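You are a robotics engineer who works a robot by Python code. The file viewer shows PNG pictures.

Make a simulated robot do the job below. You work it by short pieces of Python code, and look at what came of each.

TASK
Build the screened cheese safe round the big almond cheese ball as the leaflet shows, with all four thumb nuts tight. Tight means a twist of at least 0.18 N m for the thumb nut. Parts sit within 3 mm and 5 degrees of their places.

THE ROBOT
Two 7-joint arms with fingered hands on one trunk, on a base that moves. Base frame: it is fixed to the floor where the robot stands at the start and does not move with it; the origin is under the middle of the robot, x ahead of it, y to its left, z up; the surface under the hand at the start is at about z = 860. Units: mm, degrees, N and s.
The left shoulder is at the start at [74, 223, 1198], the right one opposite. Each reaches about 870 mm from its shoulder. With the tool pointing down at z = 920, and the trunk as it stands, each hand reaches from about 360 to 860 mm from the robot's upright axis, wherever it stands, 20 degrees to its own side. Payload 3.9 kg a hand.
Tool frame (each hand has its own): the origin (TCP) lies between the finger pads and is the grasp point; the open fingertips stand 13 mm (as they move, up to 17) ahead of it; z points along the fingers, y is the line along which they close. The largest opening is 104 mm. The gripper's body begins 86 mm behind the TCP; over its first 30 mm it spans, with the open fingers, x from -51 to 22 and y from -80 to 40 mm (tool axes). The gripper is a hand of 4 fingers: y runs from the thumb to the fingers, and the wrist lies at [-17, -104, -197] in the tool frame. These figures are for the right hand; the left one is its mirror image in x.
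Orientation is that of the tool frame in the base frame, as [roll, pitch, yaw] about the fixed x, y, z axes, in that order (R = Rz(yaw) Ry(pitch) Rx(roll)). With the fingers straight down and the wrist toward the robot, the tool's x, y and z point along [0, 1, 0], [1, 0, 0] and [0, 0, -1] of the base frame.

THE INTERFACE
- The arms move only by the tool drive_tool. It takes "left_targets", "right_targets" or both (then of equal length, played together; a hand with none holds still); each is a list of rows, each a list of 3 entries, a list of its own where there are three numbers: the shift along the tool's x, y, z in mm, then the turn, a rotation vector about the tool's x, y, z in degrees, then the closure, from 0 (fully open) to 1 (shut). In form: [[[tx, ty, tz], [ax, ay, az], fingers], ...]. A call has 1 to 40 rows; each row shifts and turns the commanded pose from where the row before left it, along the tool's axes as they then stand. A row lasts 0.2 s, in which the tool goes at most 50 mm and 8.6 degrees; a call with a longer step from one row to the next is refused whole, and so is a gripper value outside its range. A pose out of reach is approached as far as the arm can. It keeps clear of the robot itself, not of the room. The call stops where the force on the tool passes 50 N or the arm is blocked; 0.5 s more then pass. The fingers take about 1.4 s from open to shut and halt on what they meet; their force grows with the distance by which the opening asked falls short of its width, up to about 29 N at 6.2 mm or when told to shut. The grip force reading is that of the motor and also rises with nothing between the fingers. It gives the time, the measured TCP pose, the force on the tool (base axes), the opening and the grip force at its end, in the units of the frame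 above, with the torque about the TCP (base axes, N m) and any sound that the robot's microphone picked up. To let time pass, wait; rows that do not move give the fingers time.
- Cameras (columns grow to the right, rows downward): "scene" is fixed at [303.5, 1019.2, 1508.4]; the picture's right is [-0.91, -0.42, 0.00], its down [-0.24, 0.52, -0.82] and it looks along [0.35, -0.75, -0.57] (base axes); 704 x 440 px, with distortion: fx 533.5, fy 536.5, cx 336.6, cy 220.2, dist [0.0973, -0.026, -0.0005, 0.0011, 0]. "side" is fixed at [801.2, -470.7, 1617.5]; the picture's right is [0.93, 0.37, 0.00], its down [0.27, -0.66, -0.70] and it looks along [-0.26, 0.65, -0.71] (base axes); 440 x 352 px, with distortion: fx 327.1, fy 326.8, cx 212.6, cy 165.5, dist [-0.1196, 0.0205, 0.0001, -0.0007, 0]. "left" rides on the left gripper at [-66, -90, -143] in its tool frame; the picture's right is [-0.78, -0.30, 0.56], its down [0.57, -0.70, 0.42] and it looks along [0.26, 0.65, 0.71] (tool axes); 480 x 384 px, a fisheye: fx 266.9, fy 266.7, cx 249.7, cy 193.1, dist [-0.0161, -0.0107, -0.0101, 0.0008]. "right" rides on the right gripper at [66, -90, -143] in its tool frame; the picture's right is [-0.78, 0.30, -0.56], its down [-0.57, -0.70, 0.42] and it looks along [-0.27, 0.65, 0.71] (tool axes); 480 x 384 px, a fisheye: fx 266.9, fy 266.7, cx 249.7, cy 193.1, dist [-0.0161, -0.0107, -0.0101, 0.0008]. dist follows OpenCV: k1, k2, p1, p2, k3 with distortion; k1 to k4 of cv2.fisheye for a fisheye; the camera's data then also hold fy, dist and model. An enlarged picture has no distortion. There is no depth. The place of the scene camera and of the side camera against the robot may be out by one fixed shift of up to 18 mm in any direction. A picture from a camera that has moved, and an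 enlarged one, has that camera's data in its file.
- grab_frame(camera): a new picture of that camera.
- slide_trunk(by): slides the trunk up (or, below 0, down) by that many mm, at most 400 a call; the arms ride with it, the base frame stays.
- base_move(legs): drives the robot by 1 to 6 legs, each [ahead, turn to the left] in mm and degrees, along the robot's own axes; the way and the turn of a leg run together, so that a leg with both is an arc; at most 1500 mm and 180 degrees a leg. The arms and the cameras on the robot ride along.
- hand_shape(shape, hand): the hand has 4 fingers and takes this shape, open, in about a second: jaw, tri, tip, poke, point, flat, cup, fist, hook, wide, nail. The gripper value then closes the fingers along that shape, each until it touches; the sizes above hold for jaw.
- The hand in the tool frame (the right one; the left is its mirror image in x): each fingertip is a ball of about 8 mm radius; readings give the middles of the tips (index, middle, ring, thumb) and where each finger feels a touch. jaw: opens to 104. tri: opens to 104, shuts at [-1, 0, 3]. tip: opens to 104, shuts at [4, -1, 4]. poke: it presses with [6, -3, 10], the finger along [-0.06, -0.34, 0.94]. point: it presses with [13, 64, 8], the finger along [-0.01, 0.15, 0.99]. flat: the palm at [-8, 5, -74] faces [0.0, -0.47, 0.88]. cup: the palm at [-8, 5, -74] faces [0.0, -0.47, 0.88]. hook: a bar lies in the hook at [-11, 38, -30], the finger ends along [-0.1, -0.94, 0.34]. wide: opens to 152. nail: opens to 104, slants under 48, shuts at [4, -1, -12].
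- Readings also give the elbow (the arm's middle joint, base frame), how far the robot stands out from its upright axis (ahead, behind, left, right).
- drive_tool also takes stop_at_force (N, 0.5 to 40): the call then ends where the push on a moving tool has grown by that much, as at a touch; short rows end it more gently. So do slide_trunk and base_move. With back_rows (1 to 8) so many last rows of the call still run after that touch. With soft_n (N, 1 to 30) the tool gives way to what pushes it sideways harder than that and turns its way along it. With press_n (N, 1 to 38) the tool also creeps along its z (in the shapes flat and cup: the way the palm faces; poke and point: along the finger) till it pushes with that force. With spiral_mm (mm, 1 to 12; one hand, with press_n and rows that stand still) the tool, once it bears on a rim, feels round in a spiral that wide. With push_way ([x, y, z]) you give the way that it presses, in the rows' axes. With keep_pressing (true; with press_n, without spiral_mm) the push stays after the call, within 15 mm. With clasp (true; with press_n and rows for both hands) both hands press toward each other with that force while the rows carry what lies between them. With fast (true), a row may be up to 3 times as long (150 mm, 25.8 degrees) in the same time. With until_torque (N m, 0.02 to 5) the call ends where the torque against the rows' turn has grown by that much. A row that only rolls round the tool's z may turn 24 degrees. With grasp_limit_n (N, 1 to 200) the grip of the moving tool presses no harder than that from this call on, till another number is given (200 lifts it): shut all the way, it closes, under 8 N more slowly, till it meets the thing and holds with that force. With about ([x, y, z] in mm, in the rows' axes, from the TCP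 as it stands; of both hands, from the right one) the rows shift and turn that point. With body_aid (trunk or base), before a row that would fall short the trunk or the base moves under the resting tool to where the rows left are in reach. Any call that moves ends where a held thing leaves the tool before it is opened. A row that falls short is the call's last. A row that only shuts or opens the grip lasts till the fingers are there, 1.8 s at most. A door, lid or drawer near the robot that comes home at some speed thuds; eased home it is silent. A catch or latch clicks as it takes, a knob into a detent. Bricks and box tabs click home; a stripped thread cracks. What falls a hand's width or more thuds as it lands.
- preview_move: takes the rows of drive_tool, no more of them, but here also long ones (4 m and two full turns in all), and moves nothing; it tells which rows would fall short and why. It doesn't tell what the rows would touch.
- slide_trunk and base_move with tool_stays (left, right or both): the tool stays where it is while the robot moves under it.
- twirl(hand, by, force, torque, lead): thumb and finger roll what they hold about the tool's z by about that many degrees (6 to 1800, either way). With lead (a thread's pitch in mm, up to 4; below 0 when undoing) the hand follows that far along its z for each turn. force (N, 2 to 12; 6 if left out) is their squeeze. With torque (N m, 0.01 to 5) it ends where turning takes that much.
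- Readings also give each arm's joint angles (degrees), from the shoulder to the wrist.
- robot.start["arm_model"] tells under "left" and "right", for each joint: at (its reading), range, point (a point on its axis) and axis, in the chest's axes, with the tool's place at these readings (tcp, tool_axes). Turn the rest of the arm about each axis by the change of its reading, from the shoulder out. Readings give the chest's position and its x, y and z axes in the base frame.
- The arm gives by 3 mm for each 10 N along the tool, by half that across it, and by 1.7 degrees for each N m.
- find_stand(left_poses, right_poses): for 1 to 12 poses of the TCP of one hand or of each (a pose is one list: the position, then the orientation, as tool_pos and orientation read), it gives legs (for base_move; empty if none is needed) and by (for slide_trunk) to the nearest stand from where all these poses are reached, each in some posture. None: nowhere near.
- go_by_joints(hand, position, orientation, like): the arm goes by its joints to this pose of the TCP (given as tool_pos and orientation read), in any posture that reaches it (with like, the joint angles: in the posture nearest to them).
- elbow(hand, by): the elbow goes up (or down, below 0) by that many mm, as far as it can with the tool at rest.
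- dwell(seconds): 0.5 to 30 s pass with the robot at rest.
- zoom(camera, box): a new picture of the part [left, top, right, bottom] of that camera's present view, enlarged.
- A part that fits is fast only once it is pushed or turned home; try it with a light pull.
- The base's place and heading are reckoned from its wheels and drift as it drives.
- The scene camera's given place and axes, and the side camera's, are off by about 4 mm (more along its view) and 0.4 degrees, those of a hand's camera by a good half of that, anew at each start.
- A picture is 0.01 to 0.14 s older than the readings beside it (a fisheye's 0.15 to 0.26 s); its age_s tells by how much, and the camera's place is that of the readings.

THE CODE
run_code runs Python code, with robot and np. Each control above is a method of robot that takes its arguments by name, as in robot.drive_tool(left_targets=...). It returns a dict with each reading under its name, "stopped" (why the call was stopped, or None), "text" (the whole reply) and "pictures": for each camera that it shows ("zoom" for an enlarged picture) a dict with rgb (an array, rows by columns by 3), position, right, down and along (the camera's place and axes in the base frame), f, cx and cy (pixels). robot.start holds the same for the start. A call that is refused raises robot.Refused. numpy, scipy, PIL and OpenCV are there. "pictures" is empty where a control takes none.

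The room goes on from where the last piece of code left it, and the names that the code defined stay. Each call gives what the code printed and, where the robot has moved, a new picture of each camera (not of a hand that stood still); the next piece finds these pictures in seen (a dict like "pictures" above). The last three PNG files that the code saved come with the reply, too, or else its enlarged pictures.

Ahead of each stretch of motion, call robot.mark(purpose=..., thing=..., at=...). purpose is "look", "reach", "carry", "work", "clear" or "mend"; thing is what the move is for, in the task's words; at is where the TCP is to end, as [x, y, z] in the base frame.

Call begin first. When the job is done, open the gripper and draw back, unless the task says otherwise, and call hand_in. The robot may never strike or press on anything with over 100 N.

Request:
begin()

```text
The code runs in /workdir/runs/start0.
t: 0.0
left_tool_pos: [447.5, 409.2, 1184.7]
left_orientation: [179.9, 0.1, 90.0]
left_force: [0.1, 0.5, 0.0]
left_torque: [0.01, 0.0, -0.02]
left_gripper_width: 103.6
left_gripper_force: 0.0
left_shape: jaw
left_fingertips: [[-12.0, 58.7, 3.0], [11.5, 59.8, 3.6], [35.3, 59.7, -0.7], [0.2, -59.8, 1.2]]
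left_joint angles: [11.2, 66.8, 33.2, 128.1, 74.6, -107.1, 26.8]
left_elbow: [131.4, 493.6, 1108.7]
right_tool_pos: [506.1, -3.7, 1145.5]
right_orientation: [-180.0, 0.0, 90.1]
right_force: [0.2, 0.5, 0.2]
right_torque: [0.07, -0.01, 0.0]
right_gripper_width: 103.5
right_gripper_force: 0.3
right_shape: jaw
right_fingertips: [[12.4, 59.1, 2.8], [-11.1, 61.0, 3.3], [-34.8, 59.0, 0.3], [0.4, -59.7, 0.2]]
right_joint angles: [76.4, 45.1, -50.6, 125.6, 59.1, -106.4, 84.2]
right_elbow: [353.9, -341.4, 1202.5]
trunk travel left (down, up): [-650.0, 290.0]
robot x, y, heading: [-0.6, -0.5, -0.1]
stands out: [582.0, 235.0, 569.0, 411.0]
chest position: [0.6, -0.8, 1196.9]
chest axes: [[1.0, 0.0, -0.0002], [0.0, 1.0, -0.0001], [0.0002, 0.0001, 1.0]]
at 0 s; pictures: scene, right, left, side
```

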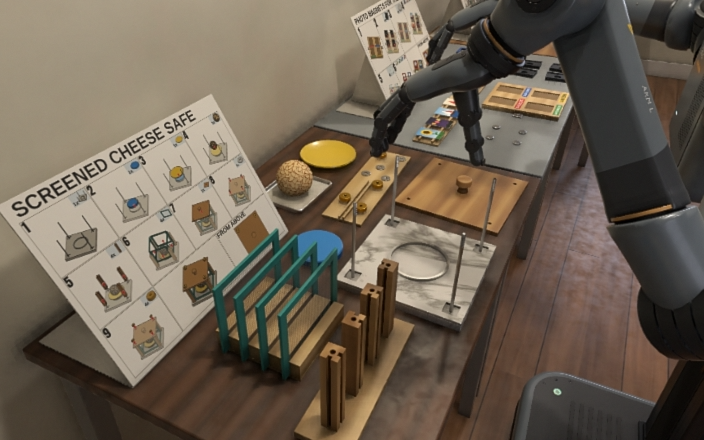

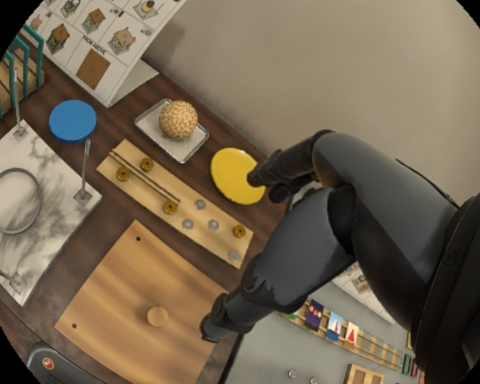

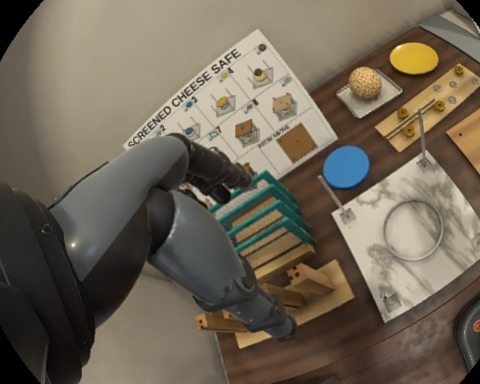

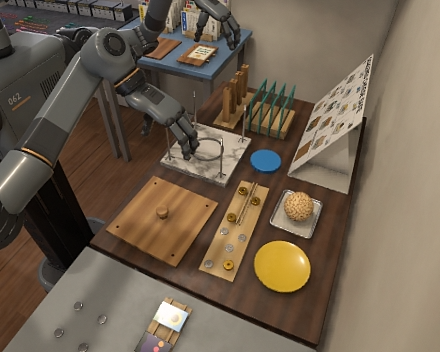

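```python
from PIL import Image
import cv2
def save(p,name):
    Image.fromarray(p['rgb'] if isinstance(p,dict) else p).save(name)
r=robot.zoom(camera='scene',box=[0,90,290,390]); print(r['text']); save(r['pictures']['zoom'],'z1.png')
print({k:v for k,v in r['pictures']['zoom'].items() if k!='rgb'}, r['pictures']['zoom']['rgb'].shape)
r=robot.zoom(camera='scene',box=[30,150,160,280]); save(r['pictures']['zoom'],'z2.png')
r=robot.zoom(camera='scene',box=[140,110,270,240]); save(r['pictures']['zoom'],'z3.png')
print(robot.start.keys())
```

```text
1.49 times; it has an f, cx and cy of its own
{'position': array([ 303.5, 1019.2, 1508.4]), 'right': array([-0.9071, -0.4209,  0.    ]), 'down': array([-0.2396,  0.5164, -0.8222]), 'along': array([ 0.346 , -0.7458, -0.5692]), 'f': 796.2, 'cx': 531.3, 'cy': 191.9, 'age_s': 0.036} (442, 704, 3)
dict_keys(['stopped', 'text', 't', 'left_tool_pos', 'left_orientation', 'left_force', 'left_torque', 'left_gripper_width', 'left_gripper_force', 'left_shape', 'left_fingertips', 'left_joint angles', 'left_elbow', 'right_tool_pos', 'right_orientation', 'right_force', 'right_torque', 'right_gripper_width', 'right_gripper_force', 'right_shape', 'right_fingertips', 'right_joint angles', 'right_elbow', 'trunk travel left (down, up)', 'robot x, y, heading', 'stands out', 'chest position', 'chest axes', 'pictures', 'arm_model'])
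at 0 s; pictures: z1.png, z2.png, z3.png
```

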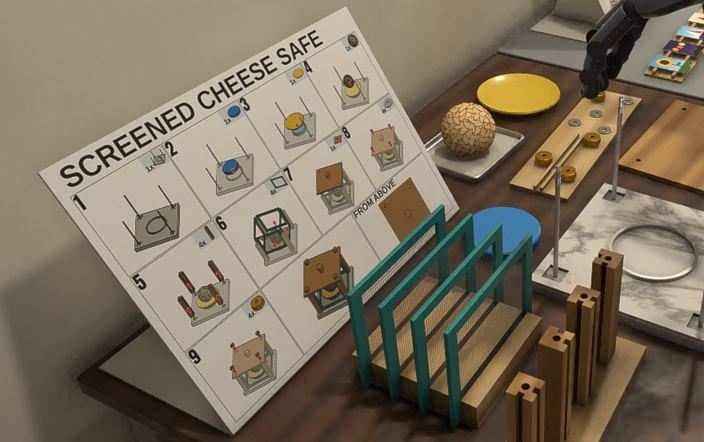

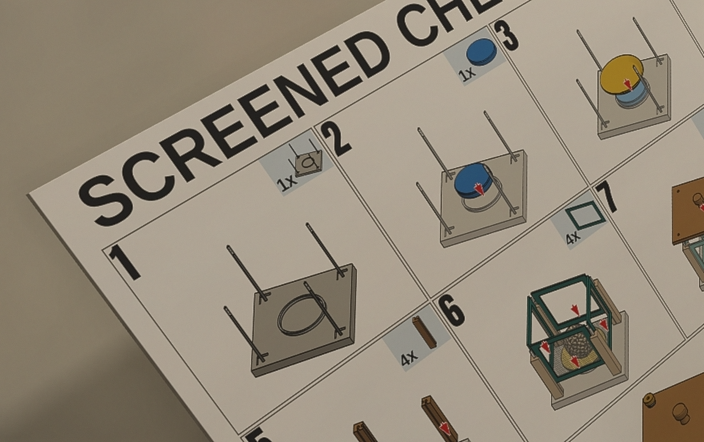

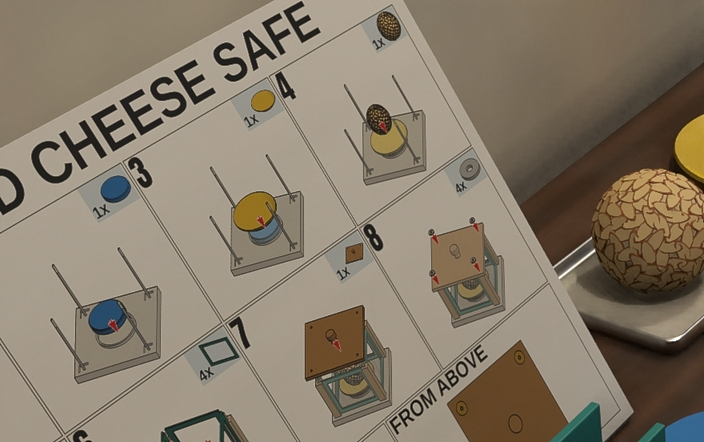

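```python
def Z(cam,box,name=None):
    r=robot.zoom(camera=cam,box=box); p=r['pictures']['zoom']
    if name: save(p,name)
    return p
Z('scene',[80,250,170,320],'z1.png')
Z('scene',[120,200,210,280],'z2.png')
Z('scene',[120,250,240,370],'z3.png')
```

```text
at 0 s; pictures: z1.png, z2.png, z3.png
```

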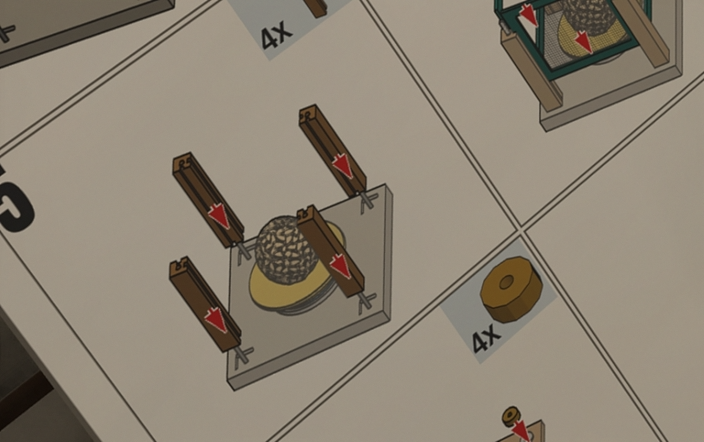

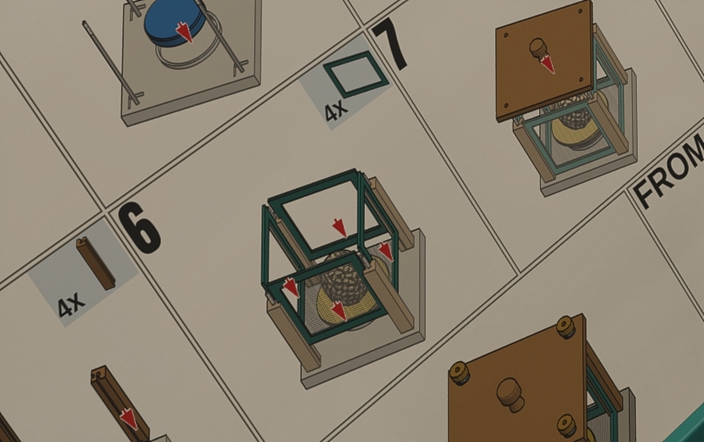

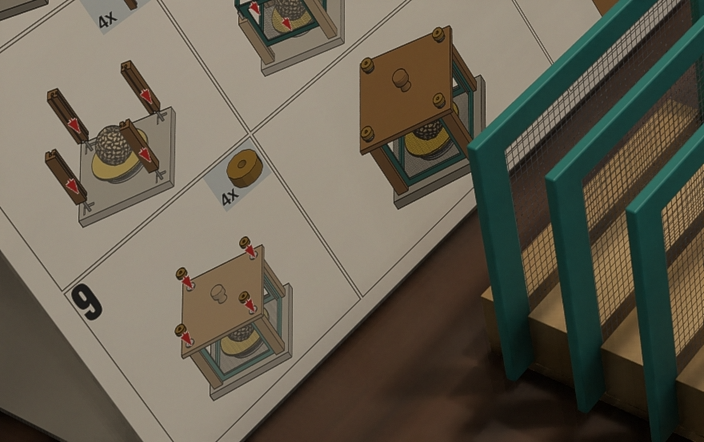

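```python
Z('scene',[200,215,420,440],'z1.png')
Z('scene',[330,150,530,340],'z2.png')
Z('scene',[260,130,430,240],'z3.png')
```

```text
at 0 s; pictures: z1.png, z2.png, z3.png
```

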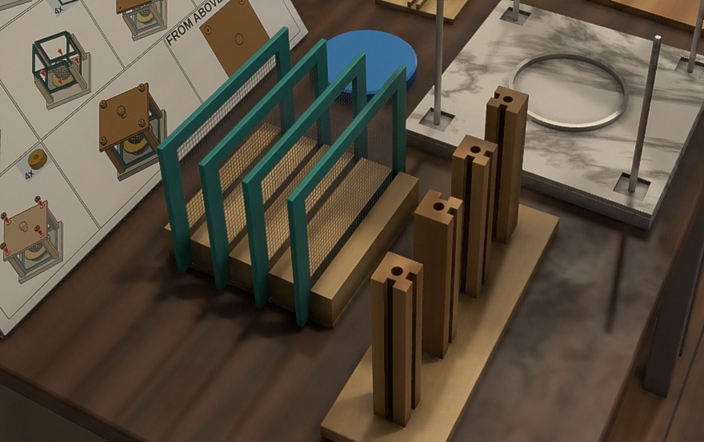

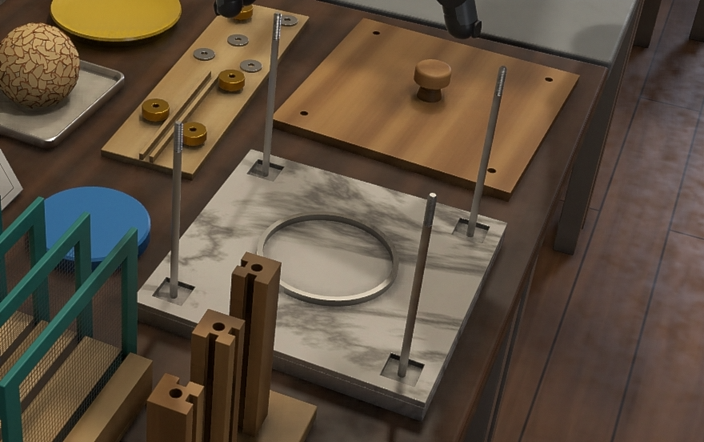

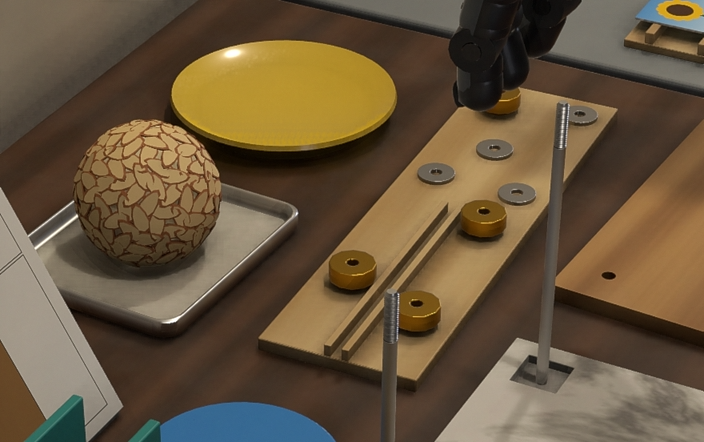

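```python
Z('side',[190,170,330,300],'z1.png')
Z('side',[200,55,310,150],'z2.png')
Z('side',[100,90,290,270],'z3.png')
```

```text
at 0 s; pictures: z1.png, z2.png, z3.png
```

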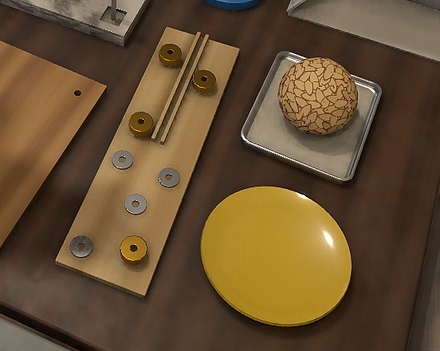

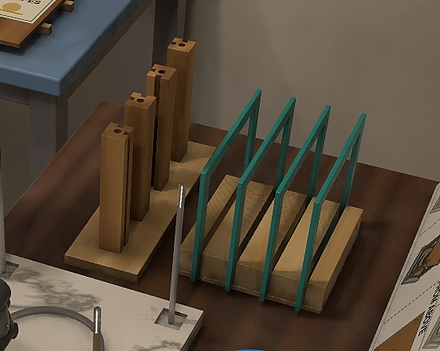

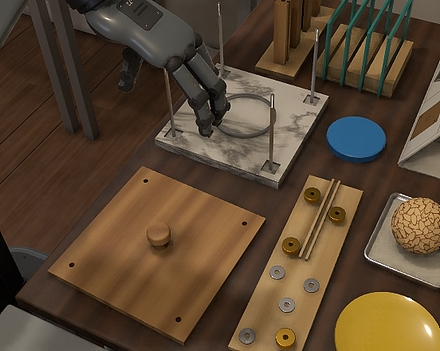

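```python
for c in ['scene','side','left','right']:
    print(c,{k:v for k,v in robot.start['pictures'][c].items() if k!='rgb'})
a=Z('left',[310,100,480,330],'z1.png');print({k:v for k,v in a.items() if k!='rgb'},a['rgb'].shape)
a=Z('right',[90,90,290,280],'z2.png');print({k:v for k,v in a.items() if k!='rgb'},a['rgb'].shape)
a=Z('left',[190,170,370,350],'z3.png')
print(robot.start['arm_model'])
```

```text
scene {'position': array([ 303.5, 1019.2, 1508.4]), 'right': array([-0.9071, -0.4209,  0.    ]), 'down': array([-0.2396,  0.5164, -0.8222]), 'along': array([ 0.346 , -0.7458, -0.5692]), 'f': 533.5, 'cx': 336.6, 'cy': 220.2, 'fy': 536.5, 'dist': array([ 0.0973, -0.026 , -0.0005,  0.0011,  0.    ]), 'model': 'radial', 'age_s': 0.036}
side {'position': array([ 801.2, -470.7, 1617.5]), 'right': array([0.9274, 0.374 , 0.    ]), 'down': array([ 0.2672, -0.6626, -0.6997]), 'along': array([-0.2617,  0.6489, -0.7144]), 'f': 327.1, 'cx': 212.6, 'cy': 165.5, 'fy': 326.8, 'dist': array([-1.196e-01,  2.050e-02,  1.000e-04, -7.000e-04,  0.000e+00]), 'model': 'radial', 'age_s': 0.052}
left {'position': array([ 357.7,  342. , 1326.5]), 'right': array([-0.2963, -0.776 , -0.5568]), 'down': array([-0.7011,  0.5727, -0.425 ]), 'along': array([ 0.6486,  0.2645, -0.7136]), 'f': 266.9, 'cx': 249.7, 'cy': 193.1, 'fy': 266.7, 'dist': array([-0.0161, -0.0107, -0.0101,  0.0008]), 'model': 'fisheye', 'age_s': 0.197}
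right {'position': array([ 415.1,   62.3, 1288.4]), 'right': array([ 0.2953, -0.7761,  0.5573]), 'down': array([-0.7018, -0.5719, -0.4247]), 'along': array([ 0.6482, -0.2657, -0.7136]), 'f': 266.9, 'cx': 249.7, 'cy': 193.1, 'fy': 266.7, 'dist': array([-0.0161, -0.0107, -0.0101,  0.0008]), 'model': 'fisheye', 'age_s': 0.243}
{'position': array([ 357.7,  342. , 1326.5]), 'right': array([-0.2963, -0.776 , -0.5568]), 'down': array([-0.7011,  0.5727, -0.425 ]), 'along': array([ 0.6486,  0.2645, -0.7136]), 'f': 336.6, 'cx': -50.6, 'cy': 180.4, 'age_s': 0.197} (480, 480, 3)
{'position': array([ 415.1,   62.3, 1288.4]), 'right': array([ 0.2953, -0.7761,  0.5573]), 'down': array([-0.7018, -0.5719, -0.4247]), 'along': array([ 0.6482, -0.2657, -0.7136]), 'f': 533.4, 'cx': 394.0, 'cy': 262.1, 'age_s': 0.243} (480, 480, 3)
{'left': {'at': [11.18, 66.81, 33.21, 128.05, 74.6, -107.05, 26.75], 'range': [[-66.0, 170.0], [-23.0, 147.0], [-147.0, 147.0], [2.0, 144.0], [-164.0, 164.0], [-115.0, 115.0], [-172.0, 172.0]], 'point': [[69.8, 153.4, 0.1], [73.8, 222.8, 0.5], [84.7, 302.2, -32.6], [132.2, 492.6, -90.6], [203.8, 470.3, -6.0], [343.0, 425.5, 184.1], [376.1, 425.5, 140.2]], 'axis': [[0.0, -0.9553, -0.2956], [0.981, -0.0573, 0.1854], [-0.1257, -0.9156, 0.3819], [0.661, -0.3643, -0.656], [-0.5051, 0.4305, -0.748], [-0.3595, -0.8929, -0.271], [-0.602, 0.0, 0.7985]], 'slides': [False, False, False, False, False, False, False], 'tcp': [447.5, 408.7, -12.5], 'tool_axes': [[0.0001, 1.0, 0.0001], [1.0, -0.0001, 0.0002], [0.0002, 0.0001, -1.0]]}, 'right': {'at': [76.4, 45.12, -50.61, 125.55, 59.1, -106.4, 84.2], 'range': [[-66.0, 170.0], [-23.0, 147.0], [-147.0, 147.0], [2.0, 144.0], [-164.0, 164.0], [-115.0, 115.0], [-172.0, 172.0]], 'point': [[69.8, -153.7, 0.1], [89.8, -218.6, 15.1], [164.3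, -262.7, 9.9], [353.0, -341.6, 6.8], [372.5, -235.8, 41.7], [400.2, -20.9, 144.4], [433.3, -20.9, 100.5]], 'axis': [[0.0, -0.9554, 0.2954], [-0.235, -0.2871, -0.9286], [0.8588, -0.5088, -0.06], [-0.1073, -0.2932, 0.95], [-0.0917, 0.9544, 0.2842], [0.7944, -0.102, 0.5988], [0.6019, -0.0002, -0.7986]], 'slides': [False, False, False, False, False, False, False], 'tcp': [504.6, -4.1, -52.1], 'tool_axes': [[0.0009, 1.0, 0.0003], [1.0, -0.0009, 0.0001], [0.0001, 0.0003, -1.0]]}}
at 0 s; pictures: z1.png, z2.png, z3.png
```

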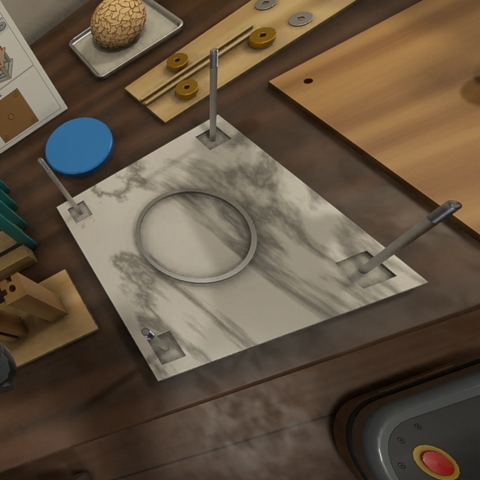

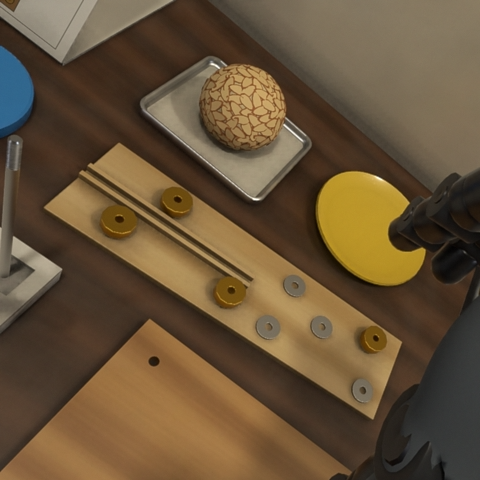

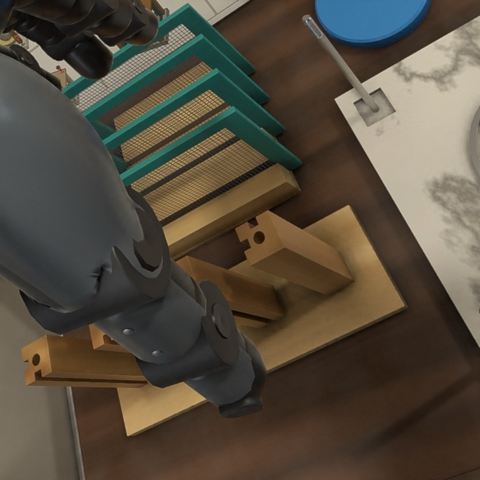

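```python
from scipy.spatial.transform import Rotation as Rot
from scipy.optimize import least_squares
from PIL import ImageDraw
np.set_printoptions(precision=2,suppress=True,linewidth=160)
def camR(p):
    R=np.array([p['right'],p['down'],p['along']],float)
    u,s,vt=np.linalg.svd(R); return u@vt
def proj(p,X):
    X=np.asarray(X,float); sh=X.shape; X=X.reshape(-1,3)
    c=(X-p['position'])@camR(p).T
    m=p.get('model'); fy=p.get('fy',p['f'])
    if m=='fisheye':
        r=np.hypot(c[:,0],c[:,1]); th=np.arctan2(r,c[:,2]); k=p['dist']
        td=th*(1+k[0]*th**2+k[1]*th**4+k[2]*th**6+k[3]*th**8)
        s=td/np.maximum(r,1e-9); x=c[:,0]*s; y=c[:,1]*s
    else:
        x=c[:,0]/c[:,2]; y=c[:,1]/c[:,2]
        if m=='radial':
            k1,k2,p1,p2,k3=p['dist']; r2=x*x+y*y; d=1+k1*r2+k2*r2**2+k3*r2**3
            x,y=x*d+2*p1*x*y+p2*(r2+2*x*x), y*d+p1*(r2+2*y*y)+2*p2*x*y
    return np.stack([p['f']*x+p['cx'],fy*y+p['cy']],-1).reshape(sh[:-1]+(2,))
def ray(p,uv):
    uv=np.asarray(uv,float).reshape(1,1,2); m=p.get('model'); fy=p.get('fy',p['f'])
    K=np.array([[p['f'],0,p['cx']],[0,fy,p['cy']],[0,0,1]])
    if m=='fisheye': n=cv2.fisheye.undistortPoints(uv,K,np.array(p['dist'],float)).ravel()
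    elif m=='radial': n=cv2.undistortPoints(uv,K,np.array(p['dist'],float)).ravel()
    else: n=np.array([(uv[0,0,0]-p['cx'])/p['f'],(uv[0,0,1]-p['cy'])/p['f']])
    d=camR(p).T@np.array([n[0],n[1],1]); return d/np.linalg.norm(d)
def onz(p,uv,z):
    d=ray(p,uv); return p['position']+d*(z-p['position'][2])/d[2]
def tri(obs):
    A=np.zeros((3,3));b=np.zeros(3)
    for p,uv in obs:
        d=ray(p,uv);M=np.eye(3)-np.outer(d,d);A+=M;b+=M@p['position']
    X=np.linalg.solve(A,b)
    e=[np.linalg.norm(np.cross(X-p['position'],ray(p,uv))) for p,uv in obs]
    return X,np.array(e)
S0=robot.start['pictures']
sc,sd,L0,R0=S0['scene'],S0['side'],S0['left'],S0['right']
rough={
'rodFR':[(sc,(396,154)),(L0,(421,110)),(R0,(88,140))],
'rodFL':[(sc,(355,204)),(L0,(321,176)),(R0,(14,71)),(sd,(245,105))],
'rodNL':[(sc,(463,233)),(sd,(194,91)),(L0,(382,294))],
'rodNR':[(sc,(494,178)),(sd,(165,126))],
'ball':[(sc,(294,177)),(sd,(299,206)),(L0,(365,83)),(R0,(178,118))],
'plate':[(sc,(328,153)),(sd,(282,266)),(L0,(414,58)),(R0,(238,175))],
'blue':[(sc,(320,243)),(sd,(265,159)),(L0,(346,166)),(R0,(72,119))],
'knob':[(sc,(464,179)),(sd,(162,211)),(R0,(157,316))],
'nutA':[(sc,(362,206)),(sd,(243,189)),(L0,(410,131)),(R0,(123,174))],
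'post1':[(sc,(388,262)),(sd,(232,84)),(L0,(296,272))],
'post4':[(sc,(334,347)),(sd,(246,66)),(L0,(201,322))],
}
for k,o in rough.items(): print(k,*tri(o))
```

```text
rodFR [ 568.44  169.09 1035.72] [11.09  8.79  2.63]
rodFL [ 578.43  346.26 1030.55] [6.94 3.44 4.46 2.91]
rodNL [ 402.02  355.22 1034.43] [4.63 3.38 5.26]
rodNR [ 398.86  159.19 1029.87] [1.16 1.16]
ball [818.08 125.48 902.12] [10.25  1.86  8.08  2.31]
plate [818.97 -52.36 874.06] [13.    1.96  9.    3.73]
blue [674.31 291.06 880.62] [7.89 2.96 7.05 2.45]
knob [475.49 -28.69 903.72] [6.52 3.84 7.54]
nutA [648.49 139.24 882.88] [8.02 2.93 7.55 2.88]
post1 [ 490.26  445.82 1020.35] [ 2.22 12.36 10.6 ]
post4 [ 492.63  618.02 1010.51] [4.37 5.93 7.76]
at 0 s; pictures: none, as the robot has not moved
```

```python
import time
SZ={'scene':(704,440),'side':(440,352),'left':(480,384),'right':(480,384)}
def tiles(cam,box,mag=5):
    W,H=SZ[cam]; w,h=W/mag,H/mag
    if cam in('left','right'): w=h=H/mag*1.15
    l,t,r,b=box; l=max(l,0);t=max(t,0);r=min(r,W);b=min(b,H)
    nx=max(1,int(np.ceil((r-l-w)/(w*0.85)))+1); ny=max(1,int(np.ceil((b-t-h)/(h*0.85)))+1)
    xs=np.linspace(l,r-w,nx) if nx>1 else [min(max((l+r-w)/2,0),W-w)]
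    ys=np.linspace(t,b-h,ny) if ny>1 else [min(max((t+b-h)/2,0),H-h)]
    out=[]
    for y in ys:
        for x in xs:
            try: out.append(robot.zoom(camera=cam,box=[float(x),float(y),float(x+w),float(y+h)])['pictures']['zoom'])
            except robot.Refused as e: pass
    return out
def sample(T,X):
    if isinstance(T,dict): T=[T]
    out=np.zeros(X.shape[:-1]+(3,),np.uint8); best=np.full(X.shape[:-1],-1e9)
    for p in T:
        uv=proj(p,X); h,w=p['rgb'].shape[:2]
        sc_=np.minimum(np.minimum(uv[...,0],w-1-uv[...,0]),np.minimum(uv[...,1],h-1-uv[...,1]))
        front=((X-p['position'])@np.array(p['along']))>0
        m=(sc_>=0)&(sc_>best)&front
        if not m.any(): continue
        im=cv2.remap(p['rgb'],uv[...,0].astype(np.float32),uv[...,1].astype(np.float32),cv2.INTER_CUBIC)
        out[m]=im[m]; best[m]=sc_[m]
    return out
def ortho(T,xr,yr,z,res=0.5,grid=20,lab=True):
    # up = +x, left = +y
    xs=np.arange(xr[1],xr[0],-res); ys=np.arange(yr[1],yr[0],-res)
    X=np.stack(np.broadcast_arrays(xs[:,None],ys[None,:],np.full((1,1),float(z))),-1)
    im=sample(T,X)
    if not grid: return im
    I=Image.fromarray(im); d=ImageDraw.Draw(I,'RGBA')
    for x in np.arange(np.ceil(xr[0]/grid)*grid,xr[1]+1e-6,grid):
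        v=(xr[1]-x)/res; d.line([(0,v),(im.shape[1],v)],fill=(0,255,255,70)); 
        if lab:d.text((1,v-11),'%g'%x,fill=(255,255,0,255))
    for y in np.arange(np.ceil(yr[0]/grid)*grid,yr[1]+1e-6,grid):
        u=(yr[1]-y)/res; d.line([(u,0),(u,im.shape[0])],fill=(0,255,255,70)); 
        if lab:d.text((u+2,1),'%g'%y,fill=(255,255,0,255))
    return np.array(I)
t=time.time()
T0={}
T0['scene']=tiles('scene',[200,125,540,440],5); print(len(T0['scene']),time.time()-t)
T0['side']=tiles('side',[100,55,330,300],6); print(len(T0['side']),time.time()-t)
T0['left']=tiles('left',[190,35,480,350],4); print(len(T0['left']),time.time()-t)
T0['right']=tiles('right',[0,10,280,384],4); print(len(T0['right']),time.time()-t)
print([round(p['f']) for p in T0['right']])
ims=[ortho(T0[c],(330,920),(-170,720),868,res=1,grid=50) for c in T0]
save(np.vstack([np.hstack(ims[:2]),np.hstack(ims[2:])]),'o.png')
```

```text
15 12.122741222381592
20 21.873220205307007
12 32.76874804496765
12 42.67361903190613
[262, 631, 812, 465, 863, 1075, 450, 850, 1064, 267, 594, 779]
at 0 s; pictures: o.png
```

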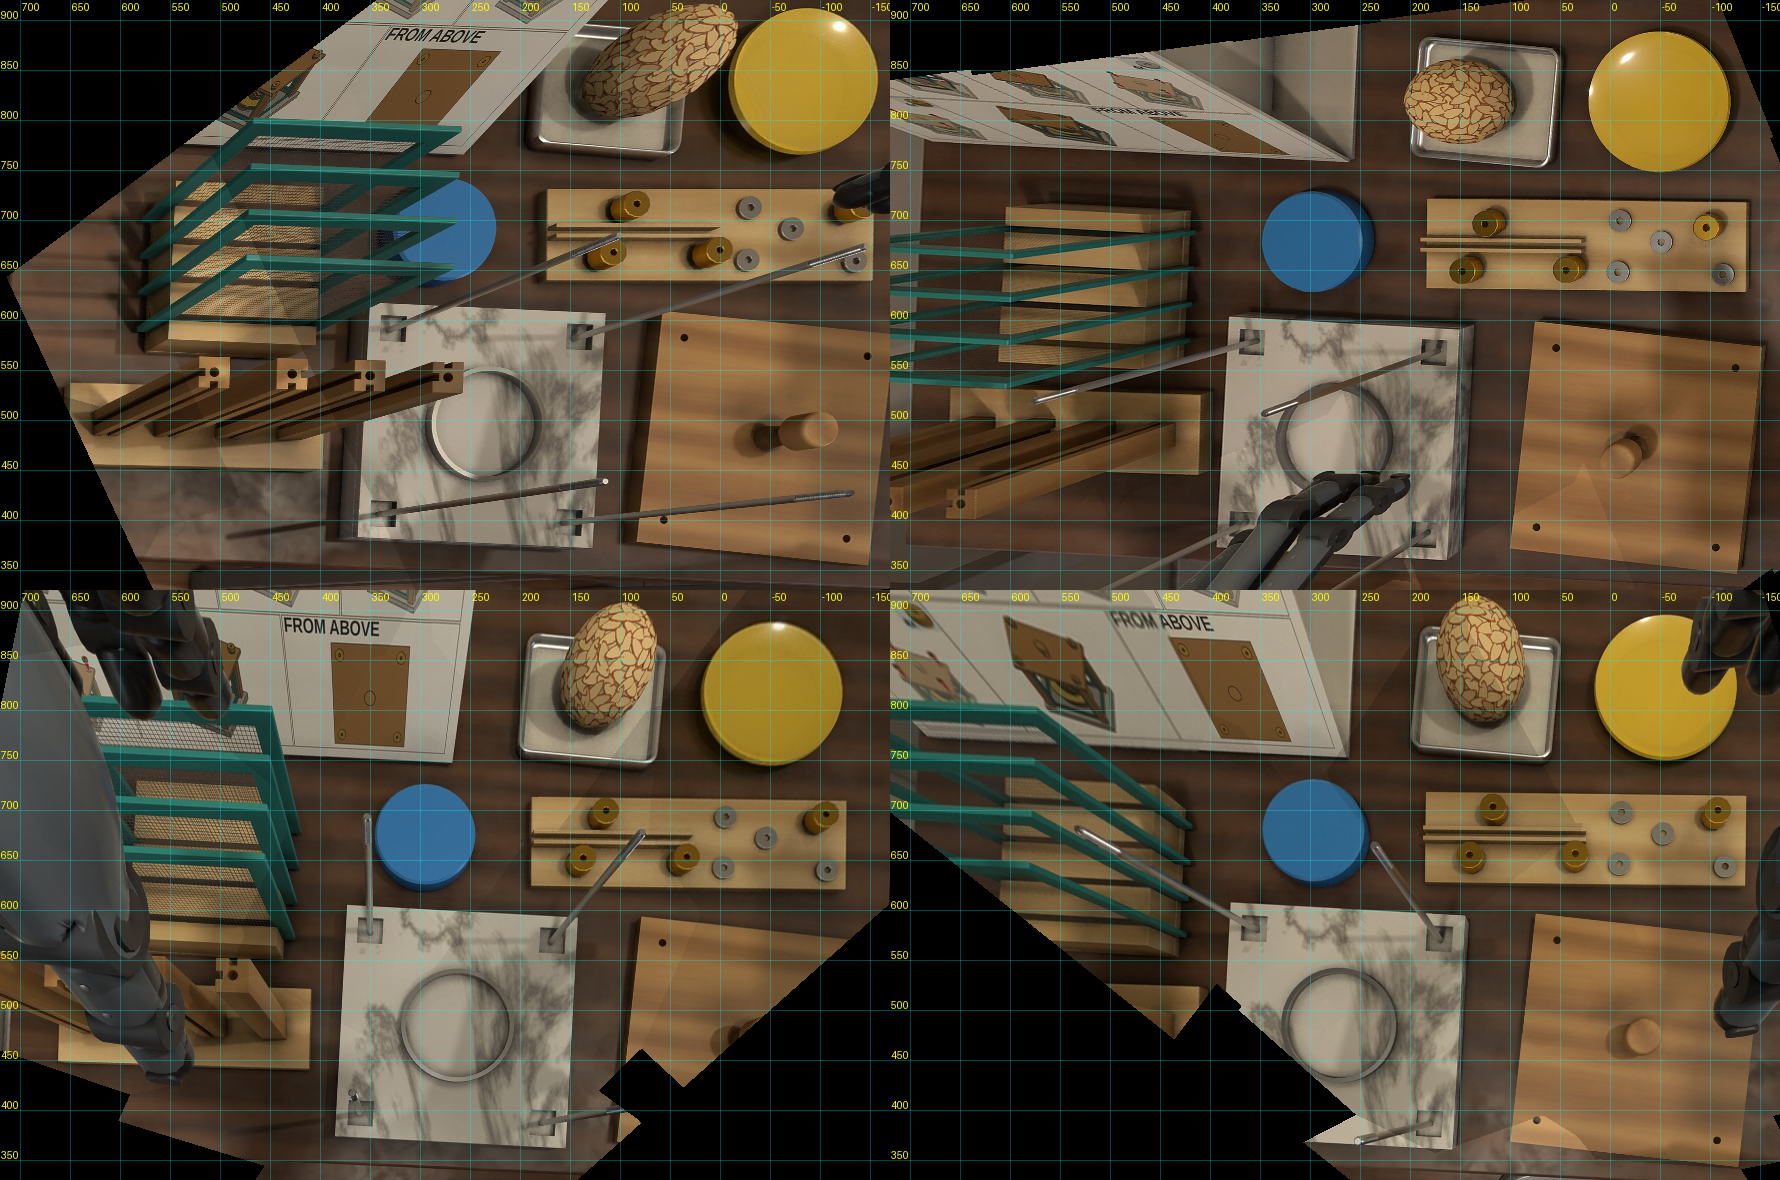

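```python
# per-camera rough positions on z=868 (x,y)
C={c:np.array(S0[c]['position']) for c in T0}
def px2xy(c,u,v):
    ox={'scene':(0,0),'side':(890,0),'left':(0,590),'right':(890,590)}[c]
    return np.array([920-(v-ox[1]),720-(u-ox[0]),868.])
F={
'w1':{'scene':(749,207),'side':(1620,220),'left':(726,817),'right':(1621,812)},
'w2':{'scene':(793,229),'side':(1661,242),'left':(766,838),'right':(1663,834)},
'w3':{'scene':(748,259),'side':(1618,272),'left':(723,868),'right':(1619,864)},
'w4':{'scene':(855,261),'side':(1723,274),'left':(827,871),'right':(1725,866)},
'n1':{'scene':(637,204),'side':(1485,224),'left':(606,811),'right':(1493,806)},
'n2':{'scene':(613,252),'side':(1462,271),'left':(583,857),'right':(1469,854)},
'n3':{'scene':(720,250),'side':(1566,270),'left':(686,857),'right':(1575,853)},
'n4':{'side':(1706,228),'left':(826,814),'right':(1718,810)},
'hFL':{'scene':(684,338),'side':(1556,348),'left':(662,943),'right':(1557,940)},
'hFR':{'scene':(867,356),'side':(1735,368)},
'hNL':{'scene':(664,520),'side':(1536,527),'right':(1537,1120)},
'hNR':{'scene':(846,539),'side':(1716,547),'right':(1717,1140)},
'p1':{'scene':(448,377),'side':(961,503),'left':(232,975)},
}
def strip(F,keys,hw=16,res=0.16):
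    rows=[]
    for k in keys:
        row=[]
        for c in T0:
            if c in F[k]:
                X=px2xy(c,*F[k][c]); im=ortho(T0[c],(X[0]-hw,X[0]+hw),(X[1]-hw,X[1]+hw),868,res,0)
            else: im=np.zeros((200,200,3),np.uint8)
            im=cv2.resize(im,(200,200)); im[100,::4]=(0,255,0); im[::4,100]=(0,255,0); row.append(im)
        rows.append(np.hstack(row))
    return np.vstack(rows)
ks=list(F); save(np.hstack([strip(F,ks[:6]),strip(F,ks[6:12])]),'o.png')
```

```text
at 0 s; pictures: o.png
```

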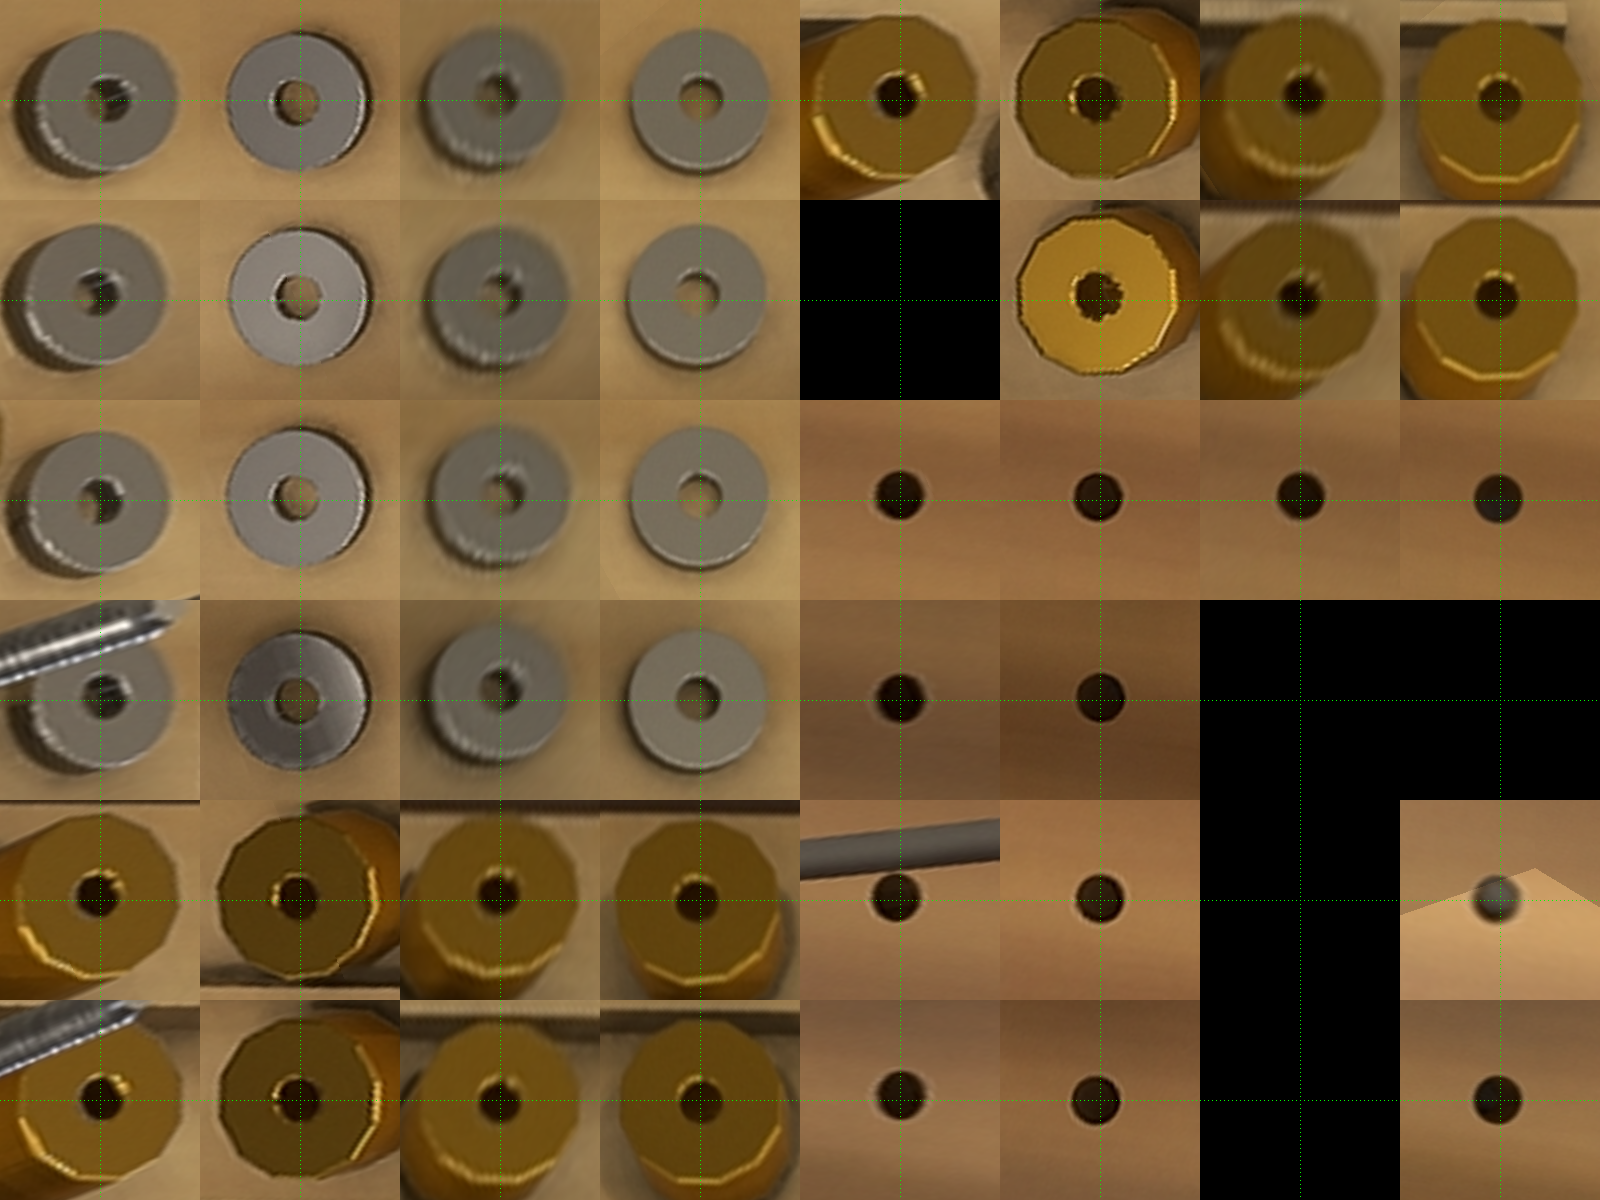

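```python
OBS={}  # name -> {cam: 3D point on ray in nominal camera}
corr={'w1':[(106,97),(296,101),(497,93),(701,99)],'w2':[(97,293),(297,297),(499,292),(698,293)],'w3':[(101,499),(296,497),(502,493),(699,495)],
'w4':[(104,696),(297,700),(501,689),(698,698)],'n1':[(98,895),(296,897),(498,892),(696,899)],'n2':[(101,1098),(298,1099),(499,1100),(700,1099)],
'n3':[(897,96),(1096,99),(1304,93),(1500,99)],'n4':[None,(1097,295),(1300,295),(1497,297)],'hFL':[(900,495),(1099,497),(1301,495),(1498,498)],
'hFR':[(900,698),(1101,697),None,None],'hNL':[(896,898),(1100,898),None,(1498,899)],'hNR':[(901,1095),(1096,1100),None,(1497,1099)]}
cams=list(T0)
for k,v in corr.items():
    OBS[k]={}
    for c,q in zip(cams,v):
        if q is None: continue
        X=px2xy(c,*F[k][c]); OBS[k][c]=X+np.array([-(q[1]%200-100)*.16,-(q[0]%200-100)*.16,0])
F2={
'bFL':{'scene':(371,303),'side':(1229,317),'left':(347,905),'right':(1231,902)},
'bFR':{'scene':(605,313),'side':(1460,329),'left':(577,917),'right':(1465,915)},
'bNL':{'scene':(358,537),'side':(1217,548),'left':(335,1136)},
'bNR':{'scene':(593,547),'side':(1448,560),'left':(565,1147),'right':(1452,1149)},
'tFL':{'scene':(547,189),'side':(1427,199),'left':(531,797),'right':(1425,792)},
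'tNL':{'scene':(546,280),'side':(1426,289),'left':(531,886),'right':(1424,882)},
'tNR':{'scene':(872,282),'side':(1746,292),'left':(846,889),'right':(1745,885)},
'pNR':{'scene':(322,470),'side':(1199,474),'left':(310,1069)},
'pFR':{'side':(1200,394),'left':(311,989),'right':(1199,986)},
'p1':{'scene':(448,377),'side':(961,503),'left':(232,975)},
'lFL':{'scene':(662,312),'side':(1535,322),'left':(641,917),'right':(1536,914)},
'lNL':{'scene':(636,542),'side':(1510,549),'right':(1510,1141)},
}
ks=list(F2); save(np.hstack([strip(F2,ks[:6]),strip(F2,ks[6:12])]),'o.png')
```

```text
at 0 s; pictures: o.png
```

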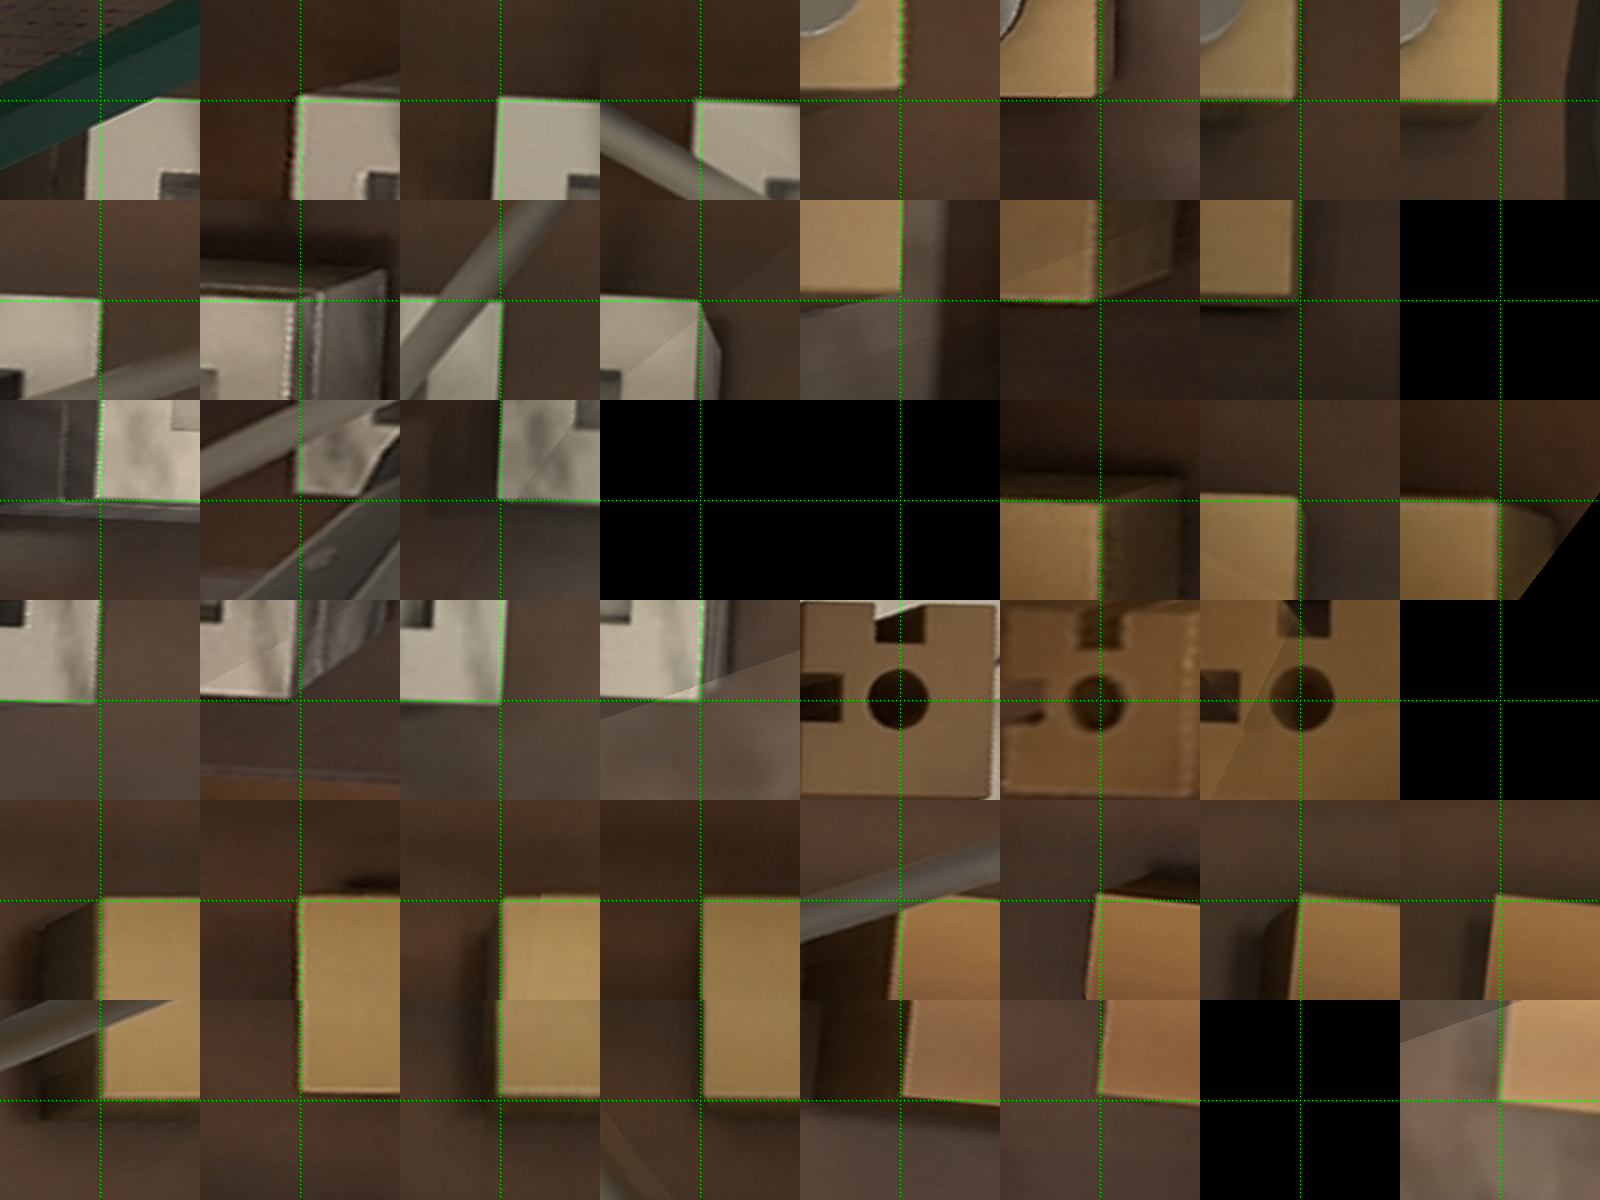

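```python
corr2={'bFL':[(90,96),(297,96),(498,97),(695,99)],'bFR':[(102,298),(296,299),(503,301),(700,300)],'bNL':[(96,498),(296,493),(498,498),None],
'bNR':[(96,703),(292,696),(501,704),(699,700)],'tFL':[(102,898),(301,896),(502,899),(703,898)],'tNL':[(102,1099),(300,1092),(499,1096),(703,1098)],
'tNR':[(903,89),(1097,96),(1296,100),(1499,101)],'pNR':[(899,291),(1096,301),(1291,294),None],'pFR':[None,(1101,502),(1298,497),(1498,500)],
'p1':[(898,699),(1097,703),(1302,698),None],'lFL':[(902,892),(1097,894),(1302,895),(1496,895)],'lNL':[(903,1096),(1099,1093),None,(1499,1101)]}
for k,v in corr2.items():
    OBS[k]={}
    for c,q in zip(cams,v):
        if q is None: continue
        X=px2xy(c,*F2[k][c]); OBS[k][c]=X+np.array([-(q[1]%200-100)*.16,-(q[0]%200-100)*.16,0])
def adj(p,d):
    q=dict(p); Rm=Rot.from_rotvec(np.radians(d[3:6])).as_matrix()
    q['position']=np.array(p['position'])+d[:3]
    for k in('right','down','along'): q[k]=Rm@np.array(p[k])
    return q
def bundle(OBS):
    names=list(OBS); dirs={k:{c:(OBS[k][c]-C[c])/np.linalg.norm(OBS[k][c]-C[c]) for c in OBS[k]} for k in names}
    def t3(k):
        A=np.zeros((3,3));b=np.zeros(3)
        for c,d in dirs[k].items(): M=np.eye(3)-np.outer(d,d);A+=M;b+=M@C[c]
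        return np.linalg.solve(A,b)
    x0=np.concatenate([np.zeros(27)]+[t3(k) for k in names])
    def res(x,pr=True):
        D={c:x[6*i:6*i+6].copy() for i,c in enumerate(cams)}; sh=x[24:27]; r=[]
        Rm={c:Rot.from_rotvec(np.radians(D[c][3:])).as_matrix() for c in cams}
        for j,k in enumerate(names):
            X=x[27+3*j:30+3*j]
            for c,d in dirs[k].items():
                r+=list(np.cross(X-C[c]-D[c][:3]-(sh if c in('scene','side') else 0),Rm[c]@d)/0.25)
        if pr:
            for c in cams:
                s=(3,.3) if c in('scene','side') else (1.5,.16)
                r+=list(D[c][:3]/s[0])+list(D[c][3:]/s[1])
            r+=list(sh/9)
        return np.array(r)
    s=least_squares(res,x0); x=s.x
    D={c:x[6*i:6*i+6].copy() for i,c in enumerate(cams)}
    for c in('scene','side'): D[c][:3]+=x[24:27]
    print('rms mm',np.sqrt(np.mean(res(x,False)**2)*1.5)*.25,'shift',x[24:27])
    cov=np.linalg.inv(s.jac.T@s.jac); print('sd pt0',np.sqrt(np.diag(cov))[27:30])
    return D,{k:x[27+3*j:30+3*j] for j,k in enumerate(names)}
D0,P=bundle(OBS)
for c in D0: print(c,D0[c])
for k in P: print(k,P[k])
```

```text
rms mm 0.08602503296144319 shift [-1.3  -0.61 -3.65]
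sd pt0 [1.57 1.45 1.68]
scene [-0.44 -0.55 -4.08  0.29  0.23 -0.33]
side [-2.3  -0.74 -3.62  0.19  0.02  0.13]
left [-0.31 -0.22  2.46 -0.22 -0.09 -0.03]
right [ 0.34  0.23 -2.36 -0.04  0.    0.14]
w1 [696.64  -9.89 869.11]
w2 [675.57 -50.95 869.21]
w3 [645.45  -7.83 869.11]
w4 [ 643.27 -112.77  869.02]
n1 [694.39 116.32 880.02]
n2 [647.93 138.74 879.93]
n3 [649.27  36.54 879.86]
n4 [ 691.54 -101.12  879.93]
hFL [569.52  53.73 868.67]
hFR [ 550.08 -125.18  868.32]
hNL [390.54  73.26 868.34]
hNR [ 371.05 -105.72  868.07]
bFL [601.96 370.78 877.87]
bFR [590.15 142.97 877.43]
bNL [374.48 382.65 877.67]
bNR [362.65 155.26 877.2 ]
tFL [717.55 184.73 866.59]
tNL [627.96 185.52 866.54]
tNR [ 625.27 -134.33  866.03]
pNR [442.53 409.53 870.05]
pFR [522.12 407.34 870.44]
p1 [ 482.94  443.14 1005.96]
lFL [595.72  74.92 868.75]
lNL [369.28  99.65 868.3 ]
at 0 s; pictures: none, as the robot has not moved
```

```python
TC={c:[adj(p,D0[c]) for p in T0[c]] for c in cams}
CC={c:adj(S0[c],D0[c]) for c in cams}
ims=[ortho(TC[c],(455,515),(415,645),1006,res=0.15,grid=10) for c in ['scene','side','left']]
save(np.vstack(ims),'o.png')
ims=[ortho(TC[c],(355,610),(135,390),877.5,res=0.3,grid=20) for c in ['scene','left']]
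save(np.hstack(ims),'o2.png')
```

```text
at 0 s; pictures: o.png, o2.png
```

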